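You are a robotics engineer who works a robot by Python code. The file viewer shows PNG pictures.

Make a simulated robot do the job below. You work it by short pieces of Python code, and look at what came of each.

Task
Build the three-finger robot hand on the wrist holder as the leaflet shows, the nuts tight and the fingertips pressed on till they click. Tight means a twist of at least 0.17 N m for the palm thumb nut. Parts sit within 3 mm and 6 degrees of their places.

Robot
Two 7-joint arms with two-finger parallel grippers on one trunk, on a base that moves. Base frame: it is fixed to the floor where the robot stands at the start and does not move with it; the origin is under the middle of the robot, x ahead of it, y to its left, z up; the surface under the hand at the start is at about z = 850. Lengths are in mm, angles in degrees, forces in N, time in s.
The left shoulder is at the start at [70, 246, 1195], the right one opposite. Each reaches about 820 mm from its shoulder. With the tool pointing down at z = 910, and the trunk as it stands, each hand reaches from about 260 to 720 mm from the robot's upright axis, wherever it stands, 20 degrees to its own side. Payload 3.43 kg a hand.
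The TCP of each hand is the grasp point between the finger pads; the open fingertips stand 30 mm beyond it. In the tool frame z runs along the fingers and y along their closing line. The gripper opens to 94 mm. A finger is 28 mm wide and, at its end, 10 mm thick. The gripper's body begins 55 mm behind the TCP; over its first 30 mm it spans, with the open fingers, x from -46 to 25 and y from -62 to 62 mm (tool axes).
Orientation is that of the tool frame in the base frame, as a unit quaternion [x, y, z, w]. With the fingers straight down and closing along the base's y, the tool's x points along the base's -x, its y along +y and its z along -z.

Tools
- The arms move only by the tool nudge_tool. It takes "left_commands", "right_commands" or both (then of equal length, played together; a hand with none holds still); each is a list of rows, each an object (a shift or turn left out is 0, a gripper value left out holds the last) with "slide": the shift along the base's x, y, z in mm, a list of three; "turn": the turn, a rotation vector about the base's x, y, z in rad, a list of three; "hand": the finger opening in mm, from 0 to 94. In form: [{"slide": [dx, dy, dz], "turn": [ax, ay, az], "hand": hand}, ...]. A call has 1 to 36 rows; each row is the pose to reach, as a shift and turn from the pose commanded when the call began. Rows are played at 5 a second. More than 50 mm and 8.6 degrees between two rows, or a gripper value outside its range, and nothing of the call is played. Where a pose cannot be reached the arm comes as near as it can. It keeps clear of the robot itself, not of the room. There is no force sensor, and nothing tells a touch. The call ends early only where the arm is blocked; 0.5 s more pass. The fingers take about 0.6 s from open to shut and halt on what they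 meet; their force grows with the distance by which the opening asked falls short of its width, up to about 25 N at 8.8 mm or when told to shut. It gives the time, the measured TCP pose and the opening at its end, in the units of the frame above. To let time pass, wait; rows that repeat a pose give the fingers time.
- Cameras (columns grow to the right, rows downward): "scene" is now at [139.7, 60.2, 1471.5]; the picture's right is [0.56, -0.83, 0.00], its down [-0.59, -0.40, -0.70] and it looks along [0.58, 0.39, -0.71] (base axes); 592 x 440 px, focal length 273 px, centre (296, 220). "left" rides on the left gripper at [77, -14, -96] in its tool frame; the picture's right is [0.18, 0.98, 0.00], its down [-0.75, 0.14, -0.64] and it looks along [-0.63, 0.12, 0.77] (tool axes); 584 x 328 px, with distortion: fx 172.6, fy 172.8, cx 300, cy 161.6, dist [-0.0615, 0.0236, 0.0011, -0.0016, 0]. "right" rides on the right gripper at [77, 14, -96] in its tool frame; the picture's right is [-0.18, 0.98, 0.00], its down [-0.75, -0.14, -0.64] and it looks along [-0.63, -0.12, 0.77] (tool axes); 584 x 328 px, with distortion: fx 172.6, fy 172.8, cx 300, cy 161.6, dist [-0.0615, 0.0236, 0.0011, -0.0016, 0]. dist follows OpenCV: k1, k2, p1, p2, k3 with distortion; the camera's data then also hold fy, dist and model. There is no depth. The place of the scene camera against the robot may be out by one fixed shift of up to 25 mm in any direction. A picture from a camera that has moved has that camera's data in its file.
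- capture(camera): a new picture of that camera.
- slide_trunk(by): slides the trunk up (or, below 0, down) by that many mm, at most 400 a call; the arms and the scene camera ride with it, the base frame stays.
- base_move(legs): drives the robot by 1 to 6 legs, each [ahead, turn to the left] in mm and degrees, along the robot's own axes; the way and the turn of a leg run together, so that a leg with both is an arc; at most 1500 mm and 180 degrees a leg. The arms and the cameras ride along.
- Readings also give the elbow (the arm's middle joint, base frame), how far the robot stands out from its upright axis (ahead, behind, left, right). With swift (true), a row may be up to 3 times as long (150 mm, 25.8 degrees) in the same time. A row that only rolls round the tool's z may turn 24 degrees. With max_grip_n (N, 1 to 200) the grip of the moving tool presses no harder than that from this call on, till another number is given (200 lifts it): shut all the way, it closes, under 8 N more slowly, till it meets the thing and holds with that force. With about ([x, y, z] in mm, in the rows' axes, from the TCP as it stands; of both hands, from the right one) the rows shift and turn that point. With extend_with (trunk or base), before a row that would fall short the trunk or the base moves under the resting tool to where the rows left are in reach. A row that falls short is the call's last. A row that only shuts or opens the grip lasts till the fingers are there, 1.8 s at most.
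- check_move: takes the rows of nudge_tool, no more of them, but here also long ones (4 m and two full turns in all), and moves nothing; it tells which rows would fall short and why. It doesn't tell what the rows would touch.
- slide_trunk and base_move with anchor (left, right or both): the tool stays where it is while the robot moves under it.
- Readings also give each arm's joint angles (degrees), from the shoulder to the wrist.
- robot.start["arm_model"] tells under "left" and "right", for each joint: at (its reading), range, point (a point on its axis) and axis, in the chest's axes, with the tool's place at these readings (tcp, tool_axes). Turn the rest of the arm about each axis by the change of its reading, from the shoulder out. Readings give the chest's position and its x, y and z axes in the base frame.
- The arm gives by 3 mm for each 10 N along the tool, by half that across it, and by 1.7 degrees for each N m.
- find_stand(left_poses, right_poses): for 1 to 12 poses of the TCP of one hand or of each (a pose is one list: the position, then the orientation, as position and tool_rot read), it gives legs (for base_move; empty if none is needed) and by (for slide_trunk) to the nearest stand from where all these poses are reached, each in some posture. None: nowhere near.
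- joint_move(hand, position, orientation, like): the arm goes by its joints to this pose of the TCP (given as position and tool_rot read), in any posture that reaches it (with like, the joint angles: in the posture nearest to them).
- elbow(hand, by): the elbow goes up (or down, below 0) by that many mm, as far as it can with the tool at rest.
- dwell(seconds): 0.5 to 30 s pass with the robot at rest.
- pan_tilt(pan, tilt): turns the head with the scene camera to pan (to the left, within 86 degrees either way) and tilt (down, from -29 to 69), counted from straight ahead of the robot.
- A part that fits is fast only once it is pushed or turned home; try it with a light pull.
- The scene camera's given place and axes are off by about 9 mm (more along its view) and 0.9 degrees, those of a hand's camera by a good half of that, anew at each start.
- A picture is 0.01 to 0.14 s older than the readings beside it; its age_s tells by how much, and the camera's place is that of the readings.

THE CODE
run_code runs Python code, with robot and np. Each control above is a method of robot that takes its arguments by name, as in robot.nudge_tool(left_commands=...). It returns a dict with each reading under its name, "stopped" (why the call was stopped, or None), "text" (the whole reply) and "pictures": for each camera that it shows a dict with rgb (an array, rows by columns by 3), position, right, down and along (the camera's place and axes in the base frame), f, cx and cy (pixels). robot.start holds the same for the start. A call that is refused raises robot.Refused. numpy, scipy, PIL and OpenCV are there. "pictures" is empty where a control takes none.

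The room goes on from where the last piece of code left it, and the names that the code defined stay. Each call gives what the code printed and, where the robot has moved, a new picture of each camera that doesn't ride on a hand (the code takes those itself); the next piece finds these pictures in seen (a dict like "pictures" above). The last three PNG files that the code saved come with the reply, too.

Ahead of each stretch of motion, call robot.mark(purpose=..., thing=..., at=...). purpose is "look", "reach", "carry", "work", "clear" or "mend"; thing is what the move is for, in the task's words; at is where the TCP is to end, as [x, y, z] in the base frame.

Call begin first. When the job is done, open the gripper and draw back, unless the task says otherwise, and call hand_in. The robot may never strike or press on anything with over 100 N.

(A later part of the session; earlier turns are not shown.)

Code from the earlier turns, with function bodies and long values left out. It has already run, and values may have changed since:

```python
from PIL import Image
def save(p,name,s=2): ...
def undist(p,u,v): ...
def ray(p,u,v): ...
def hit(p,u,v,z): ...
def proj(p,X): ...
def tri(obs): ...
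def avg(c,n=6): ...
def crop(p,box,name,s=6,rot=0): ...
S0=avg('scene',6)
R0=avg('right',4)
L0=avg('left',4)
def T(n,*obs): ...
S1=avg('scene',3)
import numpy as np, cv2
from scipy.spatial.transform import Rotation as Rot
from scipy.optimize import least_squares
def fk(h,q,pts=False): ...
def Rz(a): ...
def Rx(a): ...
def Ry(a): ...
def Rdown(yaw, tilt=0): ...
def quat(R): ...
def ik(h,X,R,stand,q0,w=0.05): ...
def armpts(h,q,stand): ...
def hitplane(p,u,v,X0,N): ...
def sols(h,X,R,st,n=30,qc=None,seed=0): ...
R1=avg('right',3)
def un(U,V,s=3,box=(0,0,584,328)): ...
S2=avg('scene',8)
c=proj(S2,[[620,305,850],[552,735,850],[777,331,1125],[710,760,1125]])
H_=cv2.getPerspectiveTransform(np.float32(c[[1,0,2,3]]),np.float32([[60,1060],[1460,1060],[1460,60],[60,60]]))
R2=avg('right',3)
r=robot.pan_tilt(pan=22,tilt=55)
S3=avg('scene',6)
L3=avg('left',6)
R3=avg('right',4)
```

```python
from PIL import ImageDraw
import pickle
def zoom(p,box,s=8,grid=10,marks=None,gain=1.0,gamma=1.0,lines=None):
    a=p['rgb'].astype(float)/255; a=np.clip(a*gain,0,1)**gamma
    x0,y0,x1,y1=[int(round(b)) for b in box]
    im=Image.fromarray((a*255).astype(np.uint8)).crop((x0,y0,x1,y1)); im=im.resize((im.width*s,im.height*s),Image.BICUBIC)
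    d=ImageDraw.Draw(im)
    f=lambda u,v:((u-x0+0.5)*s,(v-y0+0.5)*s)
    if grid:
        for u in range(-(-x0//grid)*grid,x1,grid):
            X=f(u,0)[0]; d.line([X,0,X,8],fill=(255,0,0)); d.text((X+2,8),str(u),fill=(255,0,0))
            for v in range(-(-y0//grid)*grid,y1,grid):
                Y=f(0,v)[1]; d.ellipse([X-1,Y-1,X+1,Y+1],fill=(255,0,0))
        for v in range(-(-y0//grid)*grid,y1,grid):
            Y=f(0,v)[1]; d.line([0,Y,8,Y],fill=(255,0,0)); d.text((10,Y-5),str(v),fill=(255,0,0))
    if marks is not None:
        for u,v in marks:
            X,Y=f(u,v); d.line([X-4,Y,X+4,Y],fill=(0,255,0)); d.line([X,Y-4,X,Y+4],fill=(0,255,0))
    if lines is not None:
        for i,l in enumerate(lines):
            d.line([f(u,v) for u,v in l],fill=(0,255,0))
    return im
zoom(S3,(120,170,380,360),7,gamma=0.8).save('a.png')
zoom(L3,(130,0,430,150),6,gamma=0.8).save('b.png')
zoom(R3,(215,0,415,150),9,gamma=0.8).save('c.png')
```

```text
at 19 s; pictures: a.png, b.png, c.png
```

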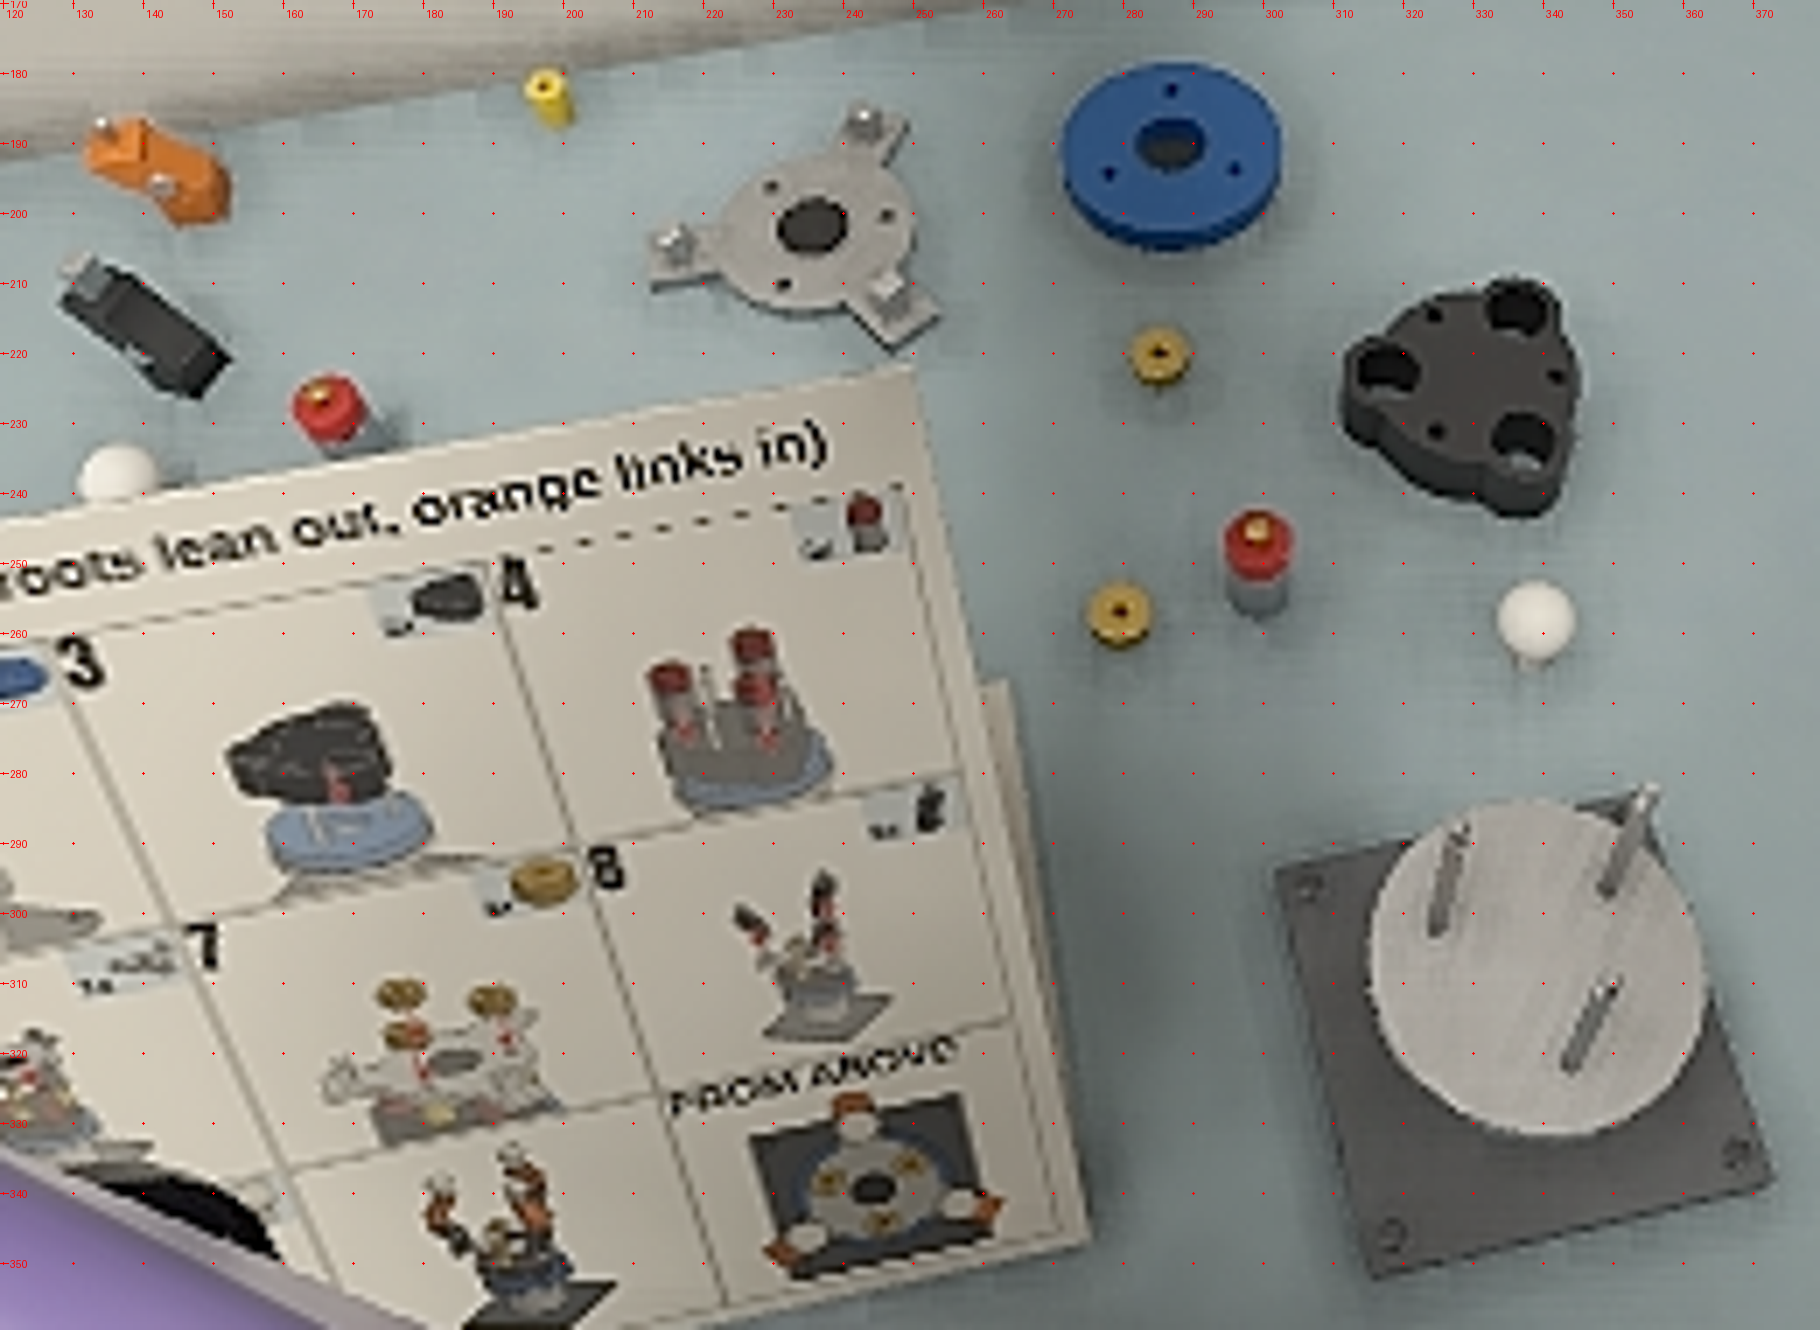

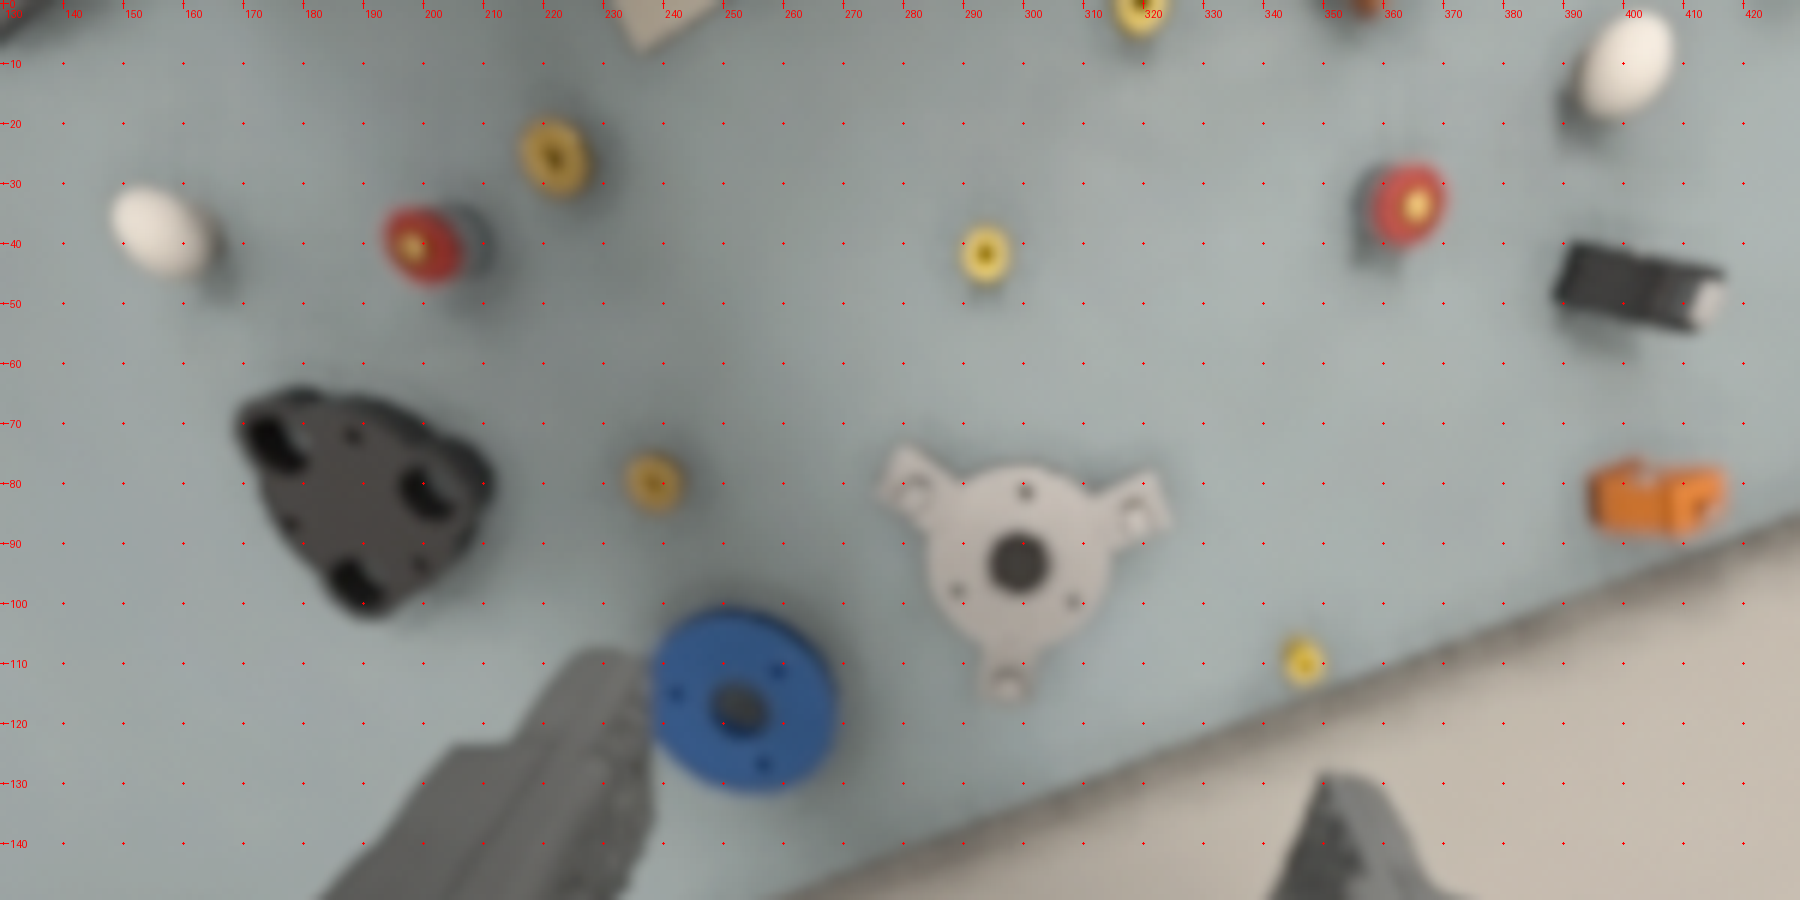

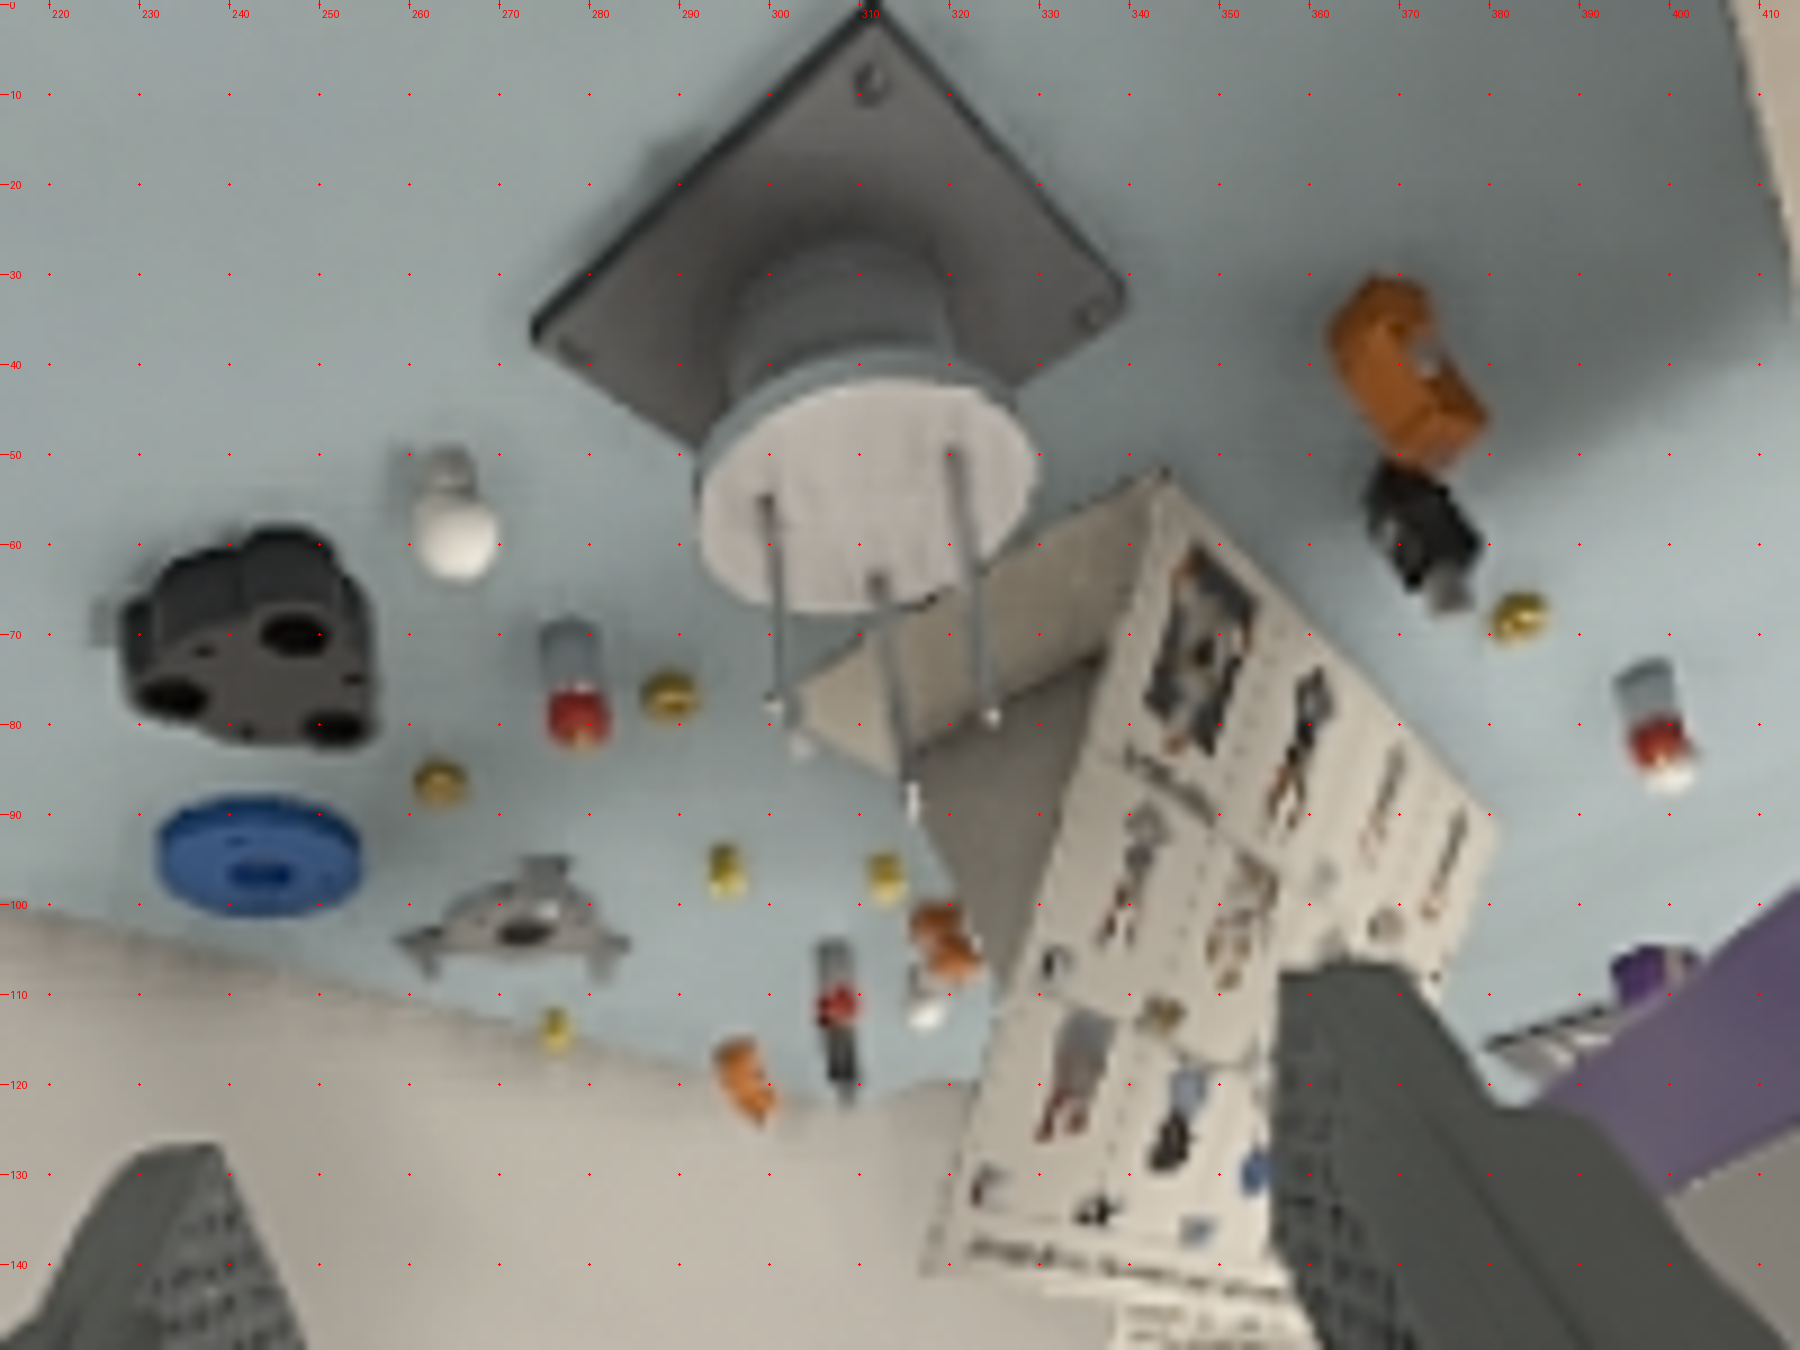

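```python
OBS={}   # (picname) -> {feat:(u,v)}
PIC=dict(S0=S0,S1=S1,S2=S2,S3=S3,L0=L0,L3=L3,R0=R0,R1=R1,R2=R2,R3=R3)
def ann(name,org,s,**k):
    OBS.setdefault(name,{}).update({f:(org[0]+X/s-0.5,org[1]+Y/s-0.5) for f,(X,Y) in k.items()})
ann('S3',(120,170),7,rhA=(1171,90),rhB=(1109,174),rhC=(1235,169),rc=(1171,144),sc=(812,226),shA=(771,187),shB=(887,216),shC=(783,284),nut3=(1159,353),nut2=(1120,611),m2=(1259,526),m3=(318,393),tip2=(1536,619),phA=(1434,315),phB=(1557,376),phC=(1436,431),y1=(544,87),hs1=(1391,1234),hs2=(1738,1154),hs4=(1309,887),hc1=(1373,1280),hc2=(1775,1183),hc4=(1273,872),sA=(1570,1064),sB=(1609,888),sC=(1438,927),lbr=(1092,1242),ltr=(915,365),foot=(1010,678))
ann('L3',(130,0),6,rhA=(763,764),rhB=(779,671),rhC=(676,693),sc=(1019,563),shC=(1025,492),shB=(957,591),shA=(1074,601),nut3=(654,482),nut2=(554,157),m2=(412,246),m3=(1416,205),tip2=(160,231),tip3=(1627,64),phC=(352,436),phB=(291,523),phA=(421,566),y1=(1305,665),y2=(986,253),y3=(1142,2),foot=(640,56))
ann('R3',(215,0),9,hs2=(870,83),hs1=(1090,316),hs3=(573,352),hc1=(1128,298),hc3=(532,338),sA=(955,452),sB=(767,500),sC=(878,578),tip2=(457,538),nut2=(671,702),nut3=(440,787),sc=(526,932),rc=(260,874),phB=(205,651),phC=(354,679),phA=(246,732),lbr=(1162,468),ltr=(922,1275),lbl=(1498,825),foot=(783,692),y2=(728,885),y3=(887,890),y1=(556,1040),m2=(580,740),m3=(840,1020),nut1=(1518,620),m1=(1662,757),tip3=(926,1015))
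def mont(ims,name,vertical=False):
    if vertical:
        W=max(i.width for i in ims);Hh=sum(i.height for i in ims); M=Image.new('RGB',(W,Hh)); y=0
        for i in ims: M.paste(i,(0,y)); y+=i.height
    else:
        W=sum(i.width for i in ims);Hh=max(i.height for i in ims); M=Image.new('RGB',(W,Hh)); x=0
        for i in ims: M.paste(i,(x,0)); x+=i.width
    M.save(name)
zoom(S2,(195,135,490,355),6,gamma=0.8).save('a.png')
zoom(L0,(165,70,455,250),6,gamma=0.8).save('b.png')
zoom(R0,(325,40,535,230),8,gamma=0.8).save('c.png')
```

```text
at 19 s; pictures: a.png, b.png, c.png
```

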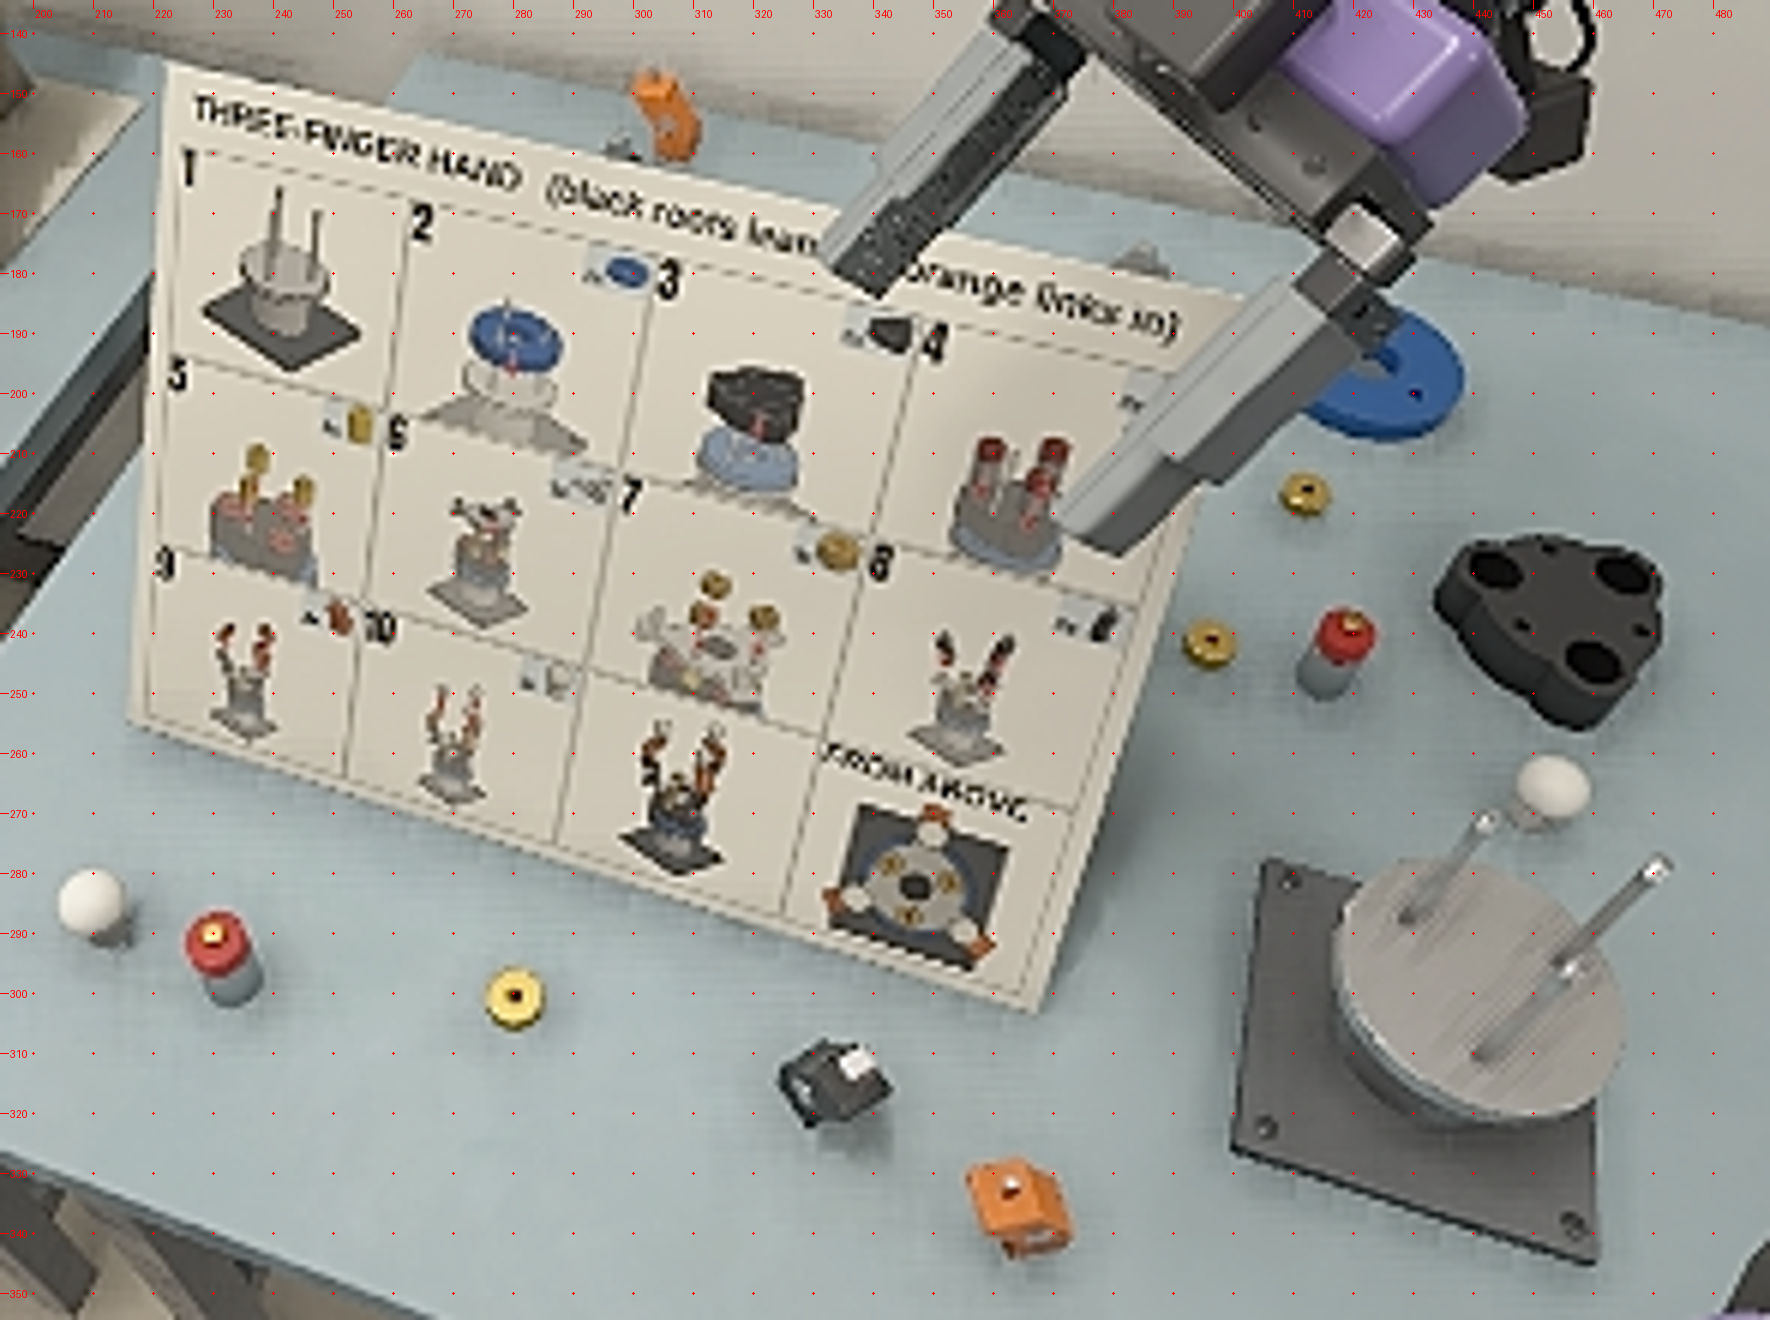

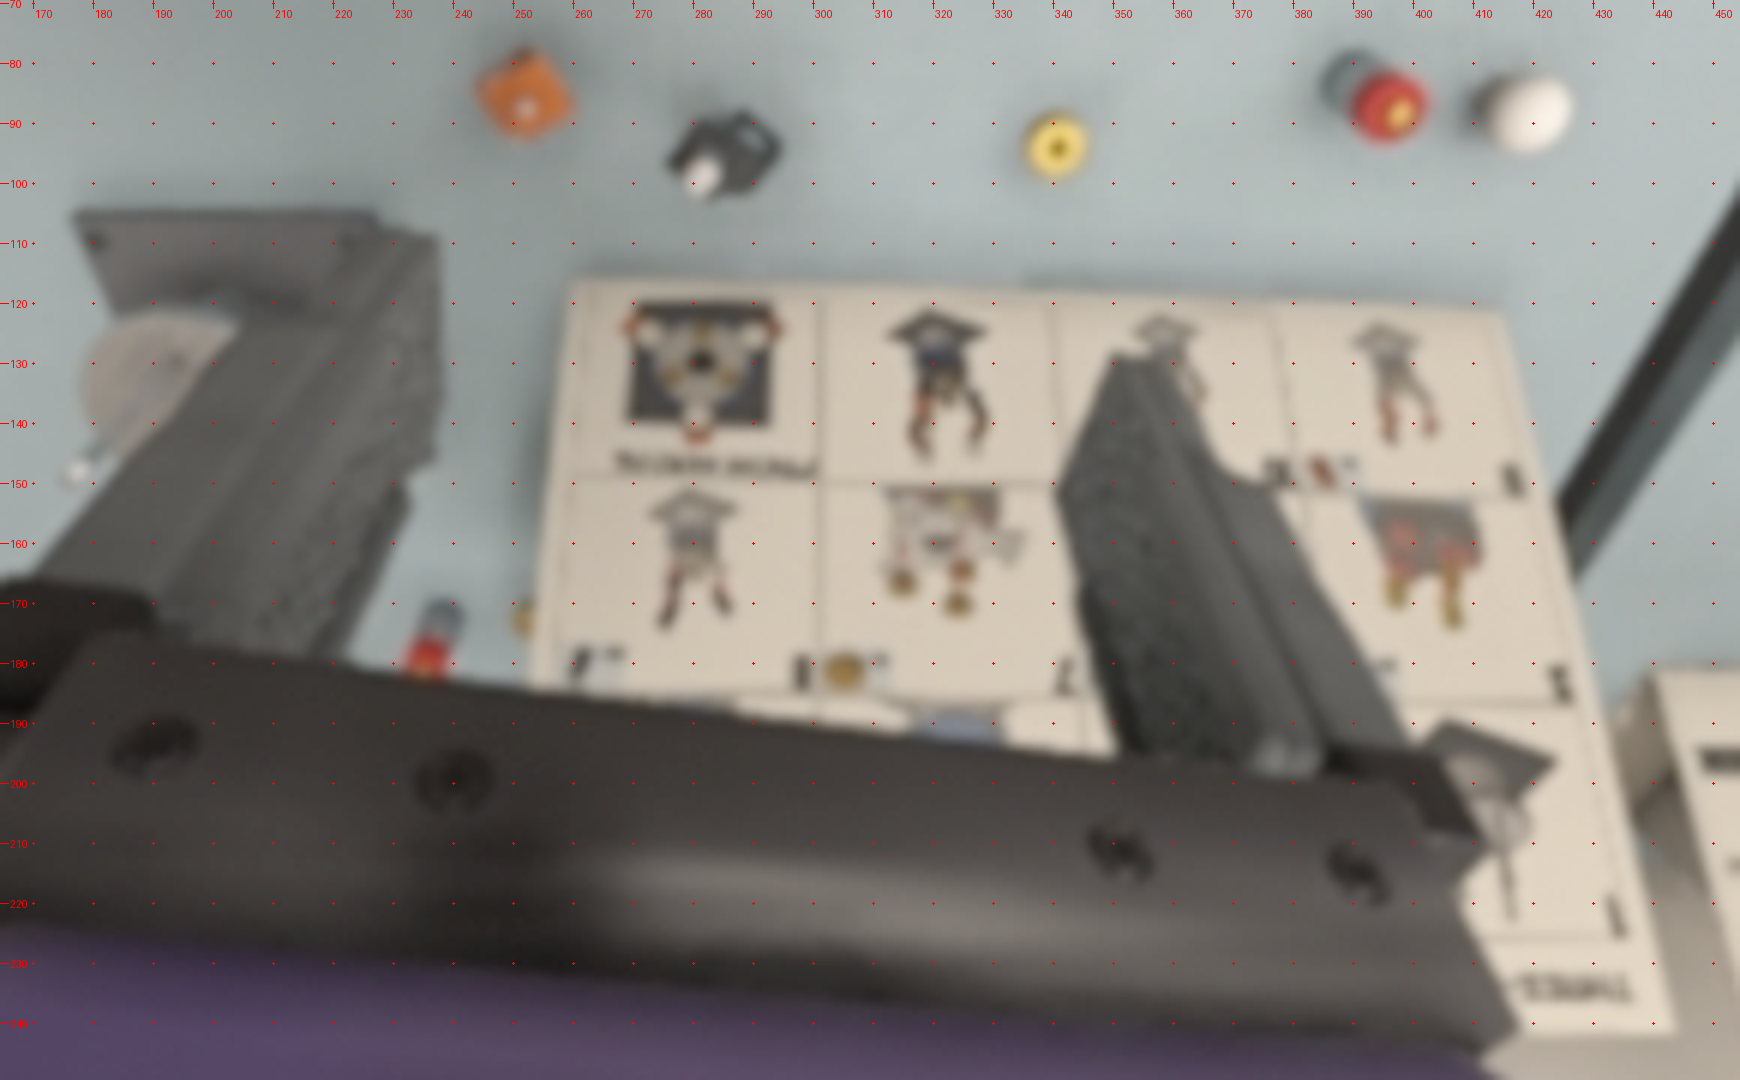

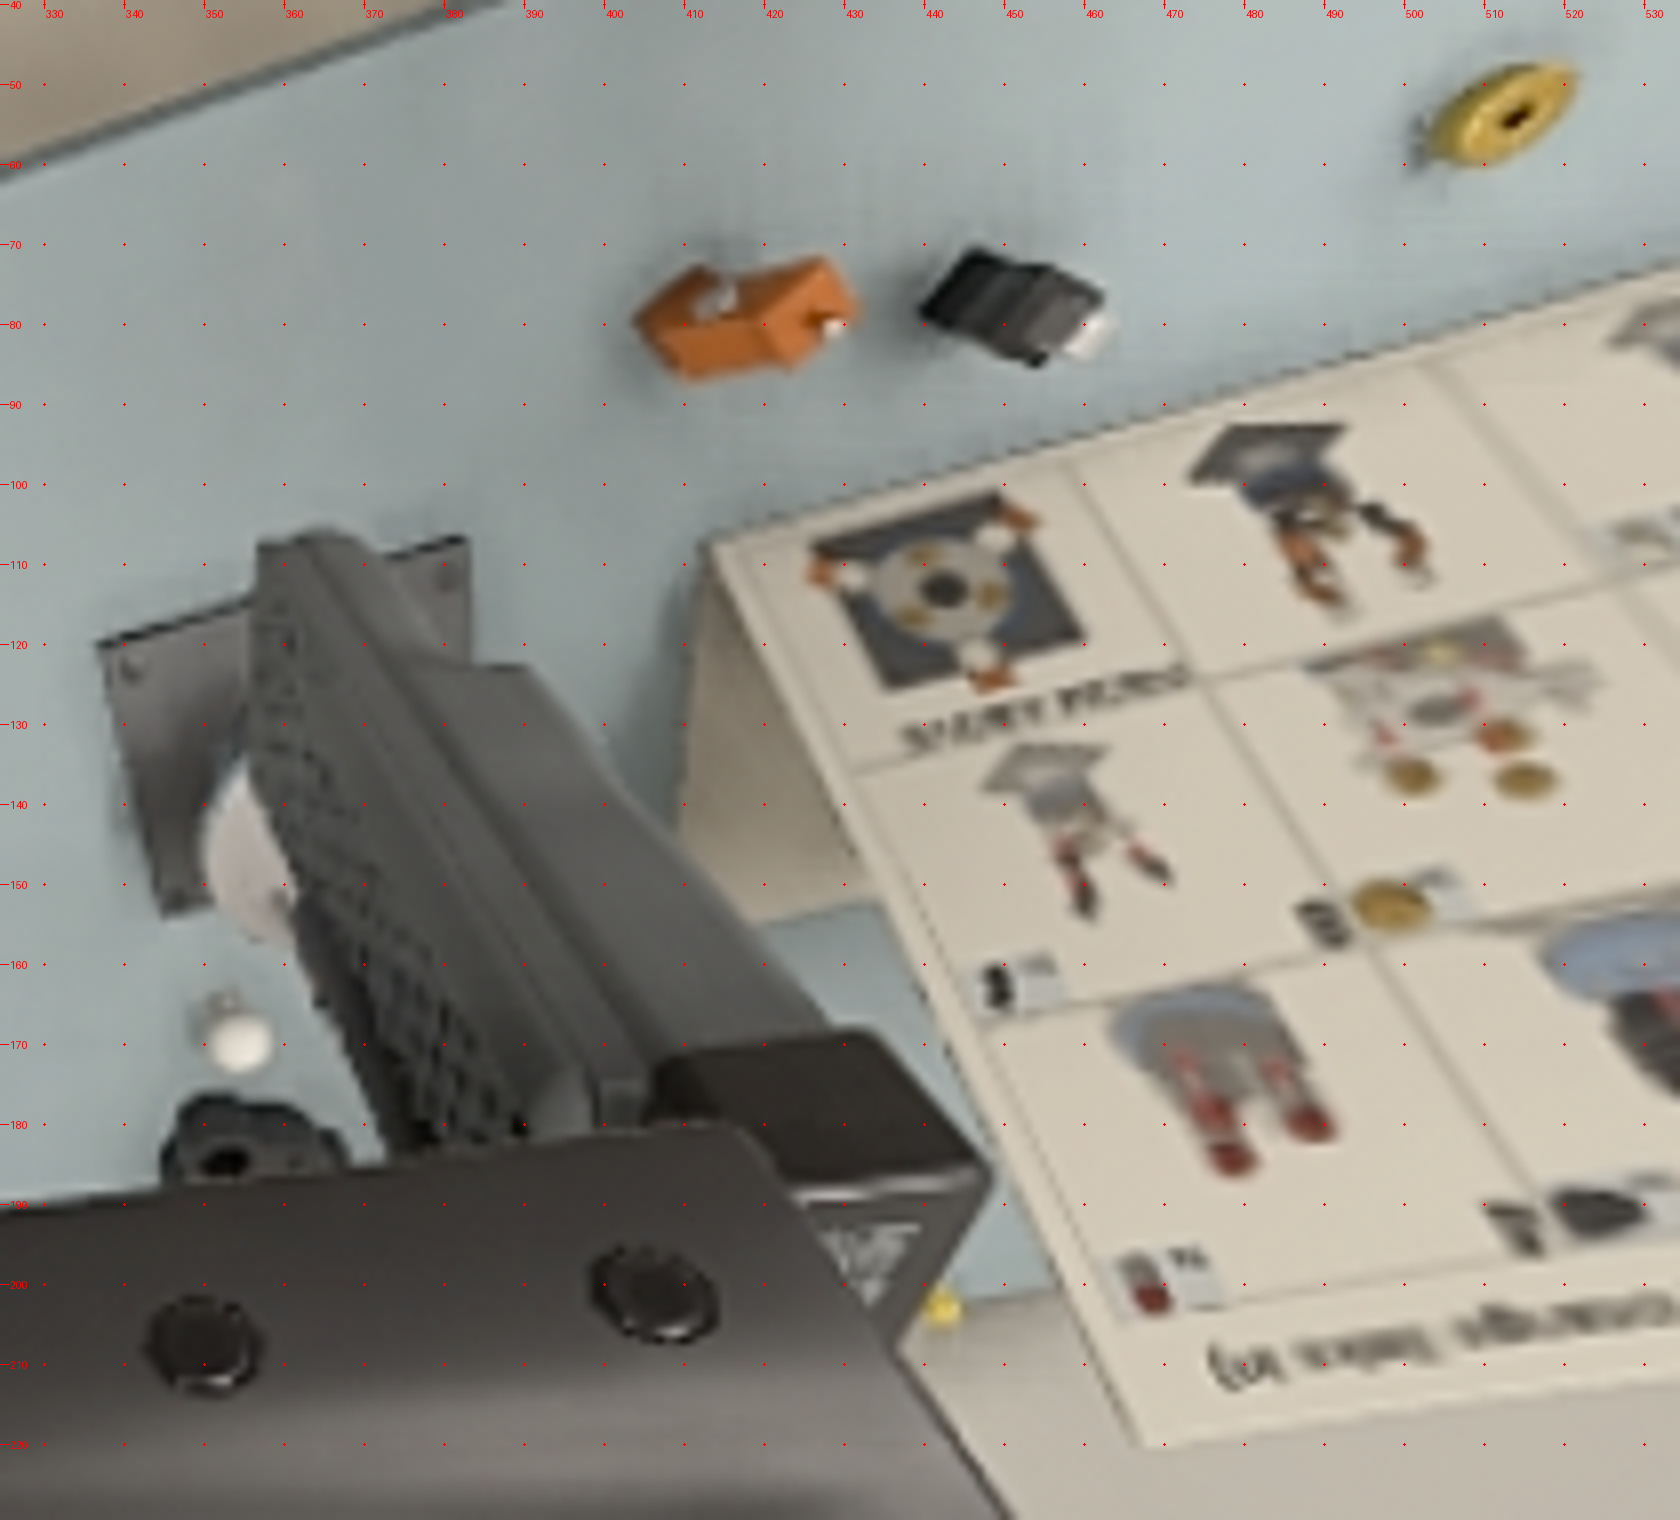

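```python
def annr(name,box,s,**k):
    OBS.setdefault(name,{}).update({f:(box[2]-X/s-0.5,box[3]-Y/s-0.5) for f,(X,Y) in k.items()})
ann('S2',(195,135),6,rhC=(1415,394),nut3=(1307,489),nut2=(1211,639),m2=(1353,618),tip2=(1553,788),phA=(1549,548),phB=(1642,630),phC=(1521,624),hs1=(1265,1128),hs2=(1573,1224),hs4=(1289,881),sA=(1481,1055),sC=(1408,916),lbr=(1036,1013),lbl=(128,722),ltl=(166,59),nut1=(514,995),m1=(212,932),tip1=(93,902),o1=(1012,1182),b1=(855,1060),lfa=(915,887))
ann('L0',(165,70),6,o1=(526,107),b1=(702,177),nut1=(1058,148),m1=(1401,114),tip1=(1531,115),hs2=(95,242),lbr=(570,280),lbl=(1503,313),ltl=(1678,1033),lfa=(701,361))
ann('R0',(325,40),8,o1=(833,326),b1=(1090,335),nut1=(1516,117),hs1=(447,574),hs2=(130,670),hs3=(177,896),tip2=(240,1042),lbr=(706,540),ltr=(1146,1449),lfa=(943,591))
ann('S0',(325,135),9,rhA=(596,255),rhB=(490,290),rhC=(615,331),sc=(190,223),nut3=(437,424),nut2=(266,568),m2=(428,533),tip2=(661,737),hs1=(187,1066),hs2=(564,1190),sA=(433,935),sB=(568,856),sC=(385,797),phA=(733,487),phB=(826,580),phC=(667,565),foot=(133,580))
ann('S0',(170,105),8,tip1=(159,882),m1=(270,893),nut1=(598,1004),lbl=(243,742),lbr=(1181,1075),ltr=(1402,203),o1=(1072,1160),lfa=(1052,918),b1=(924,1032))
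ann('S1',(0,0),6,rhA=(1291,11),rhB=(1229,70),rhC=(1331,71),sc=(981,105),shA=(952,78),shB=(1043,104),shC=(949,148),nut3=(1244,200),nut2=(1177,369),m2=(1263,283),hs1=(1296,743),hs2=(1559,710),hs3=(1533,515),sA=(1391,569),sB=(1451,472),sC=(1318,490),lbr=(1087,747),lbl=(63,877),foot=(1090,424),nut1=(570,930),m1=(178,985),tip1=(67,1031),o1=(1023,844),lfa=(903,664),b1=(843,800))
ann('S3',(120,170),7,lfa=(873,1188))
annr('R1',(130,75,300,190),10,hs2=(708,990),hs1=(520,875),hs3=(972,912),hc2=(706,1036),hc1=(482,880),hc3=(1013,925),tip2=(1105,808),m2=(993,665),nut2=(895,712),nut3=(1150,682),rc=(1385,640),sc=(1065,580),lbr=(448,795),lbl=(125,590),nut1=(141,686),sA=(648,748),sB=(805,745),sC=(706,703),y1=(1040,495),y2=(843,588))
annr('R2',(0,0,584,328),3,tip1=(1031,832),m1=(995,855),ltl=(1408,574))
HEAD=dict(S0=0.1,S1=0.1,S2=55.9,S3=-25.2)
def camR(p): 
    R=np.array([p['right'],p['down'],p['along']]).T; U,_,Vt=np.linalg.svd(R); return U@Vt
def corr(p,cal,extra=None,shift=None):
    R=camR(p); q=dict(p)
    pos=p['position']+R@cal[:3]; R2=R@Rot.from_rotvec(np.radians(cal[3:6])).as_matrix()
    if shift is not None: pos=pos+shift
    if extra is not None:
        pos=pos+extra[:3]; R2=Rot.from_rotvec(np.radians(extra[3:6])).as_matrix()@R2
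    q['position']=pos; q['right'],q['down'],q['along']=R2.T; return q
def BA(names=None,extra_res=None,sig=None,verbose=True):
    names=names or list(OBS)
    cnt={}
    for nme in names:
        for f in OBS[nme]: cnt[f]=cnt.get(f,0)+1
    feats=[f for f in cnt if cnt[f]>=2]
    X0=np.array([tri([(PIC[nme],*OBS[nme][f]) for nme in names if f in OBS[nme]])[0] for f in feats])
    fi={f:i for i,f in enumerate(feats)}
    idx={nme:([fi[f] for f in OBS[nme] if f in fi],np.array([OBS[nme][f] for f in OBS[nme] if f in fi])) for nme in names}
    def unpack(x):
        cal=dict(S=x[0:6],L=x[6:12],R=x[12:18]); sh=x[18:21]; ex=x[21:21+6*len(names)].reshape(-1,6); X=x[21+6*len(names):].reshape(-1,3)
        cams={nme:corr(PIC[nme],cal[nme[0]],ex[i],Rz(HEAD[nme])@sh if nme[0]=='S' else None) for i,nme in enumerate(names)}
        return cal,sh,ex,X,cams
    def f(x):
        cal,sh,ex,X,cams=unpack(x); r=[]
        for nme in names:
            ii,uv=idx[nme]
            if len(ii): r.append(((proj(cams[nme],X[ii])-uv)/0.35).ravel())
        r+= [cal['S']/[5,5,7,.6,.6,.6],cal['L']/[3,3,4,.4,.4,.4],cal['R']/[3,3,4,.4,.4,.4],sh/14,(ex/[.6,.6,.6,.12,.12,.12]).ravel()]
        if extra_res: r.append(extra_res({k:X[i] for k,i in fi.items()},cal))
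        return np.concatenate(r)
    s=least_squares(f,np.r_[np.zeros(21+6*len(names)),X0.ravel()],loss='soft_l1',f_scale=2.5)
    cal,sh,ex,X,cams=unpack(s.x); C=np.linalg.inv(s.jac.T@s.jac); sd=np.sqrt(np.diag(C))
    if verbose:
        for i,k in enumerate('SLR'): print(k,cal[k].round(2),sd[6*i:6*i+6].round(2))
        print('shift',sh.round(1))
        for i,nme in enumerate(names):
            ii,uv=idx[nme]
            if not len(ii): continue
            e=proj(cams[nme],X[ii])-uv
            print(nme,'rms %.2f'%np.sqrt((e**2).mean()),ex[i].round(2),[(feats[j],ee.round(1).tolist()) for j,ee in zip(ii,e) if np.linalg.norm(ee)>1.0])
    return cal,sh,{k:X[i] for k,i in fi.items()},cams
CAL,SH,FX,CAMS=BA()
for k,v in FX.items(): print(k,v.round(1))
```

```text
S [ 1.    7.25  8.3  -0.38 -0.79 -0.06] [2.13 2.68 3.33 0.13 0.12 0.11]
L [ 7.68  5.81 -5.69 -0.04  0.05  0.06] [1.78 2.26 1.68 0.21 0.17 0.14]
R [ 1.56  4.29  1.   -0.48  0.64 -0.34] [1.18 2.1  1.29 0.13 0.15 0.12]
shift [ -1.2   1.1 -13.8]
S3 rms 0.16 [-0.31  0.04 -0.04 -0.04  0.05 -0.02] []
L3 rms 0.11 [-0.18 -0.02  0.19 -0.03  0.05 -0.04] []
R3 rms 0.43 [-0.17 -0.34  0.17  0.14 -0.02 -0.03] [('foot', [-2.6, 0.9])]
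S2 rms 0.18 [ 0.05  0.06 -0.23  0.03  0.02  0.01] []
L0 rms 0.18 [ 0.18  0.33  0.01  0.06 -0.03  0.04] []
R0 rms 0.26 [ 0.27 -0.17 -0.51 -0.13  0.02  0.  ] []
S0 rms 0.16 [ 0.27  0.13  0.08  0.01  0.01 -0.  ] []
S1 rms 0.19 [-0.05 -0.04  0.16  0.03 -0.03  0.04] []
R1 rms 0.20 [-0.23  0.07 -0.01 -0.05  0.05  0.25] []
R2 rms 0.11 [ 0.17 -0.07  0.14  0.02 -0.03 -0.04] []
rhA [1048.5  264.1  865.3]
rhB [1004.1  291.5  863.9]
rhC [1001.3  238.4  865.4]
rc [1020.1  264.5  863.5]
sc [984.5 416.8 860.8]
shA [1009.   436.8  858.6]
shB [990.4 386.1 858. ]
shC [955.7 427.3 859.2]
nut3 [909.7 272.7 862.9]
nut2 [795.8 289.8 863.5]
m2 [807.9 239.2 897.2]
m3 [886.2 587.1 896.5]
tip2 [777.9 141.3 877. ]
phA [910.2 163.9 880.9]
phB [878.6 120.1 881.5]
phC [856.2 168.5 881.3]
y1 [1062.3  537.8  869.8]
hs1 [582.1 210.4 861.9]
hs2 [599.7 101.7 863.5]
hs4 [691.1 227.4 859.9]
hc1 [570.7 216.9 858. ]
hc2 [592.2  90.  855.7]
sA [613.9 159.6 923.3]
sB [664.  140.2 923.2]
sC [655.8 193.1 923.1]
lbr [586.4 301.4 856.1]
ltr [ 733.7  324.6 1116.6]
foot [776.4 331.3 851.5]
lfa [597.  362.9 891.7]
tip3 [865.3 662.6 881.5]
y2 [865.  435.6 870.6]
y3 [809.1 506.6 868.8]
hs3 [707.9 119.1 862.2]
hc3 [719.7 114.5 856.7]
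lbl [523.2 716.6 855.2]
nut1 [490.7 489.7 863.8]
m1 [444.5 598.5 897.7]
ltl [ 670.3  739.6 1114.8]
tip1 [438.3 660.8 875.6]
o1 [499.1 290.9 906.7]
b1 [508.8 354.6 918.3]
at 19 s; pictures: none, as the robot has not moved
```

```python
zoom(L3,(160,95,430,235),7,gamma=0.6).save('a.png')
zoom(R3,(175,95,445,235),7,gamma=0.6).save('b.png')
mont([zoom(S3,(125,50,235,135),8,gamma=0.7),zoom(S2,(320,130,435,235),7,gamma=0.7)],'c.png')
c=CAMS['S3']
print([np.linalg.norm(hit(c,120+X/7-.5,170+Y/7-.5,864.5)[:2]-[1018,264.7]).round(1) for X,Y in [(1062,147),(1282,147),(1171,62),(1135,144),(1206,144)]])
print([np.linalg.norm(hit(c,120+X/7-.5,170+Y/7-.5,923)[:2]-[644.6,164.3]).round(1) for X,Y in [(1369,965),(1706,975),(1530,800),(1545,1135)]])
```

```text
[np.float64(47.0), np.float64(47.8), np.float64(48.1), np.float64(15.6), np.float64(15.0)]
[np.float64(50.4), np.float64(48.8), np.float64(49.1), np.float64(49.5)]
at 19 s; pictures: a.png, b.png, c.png
```

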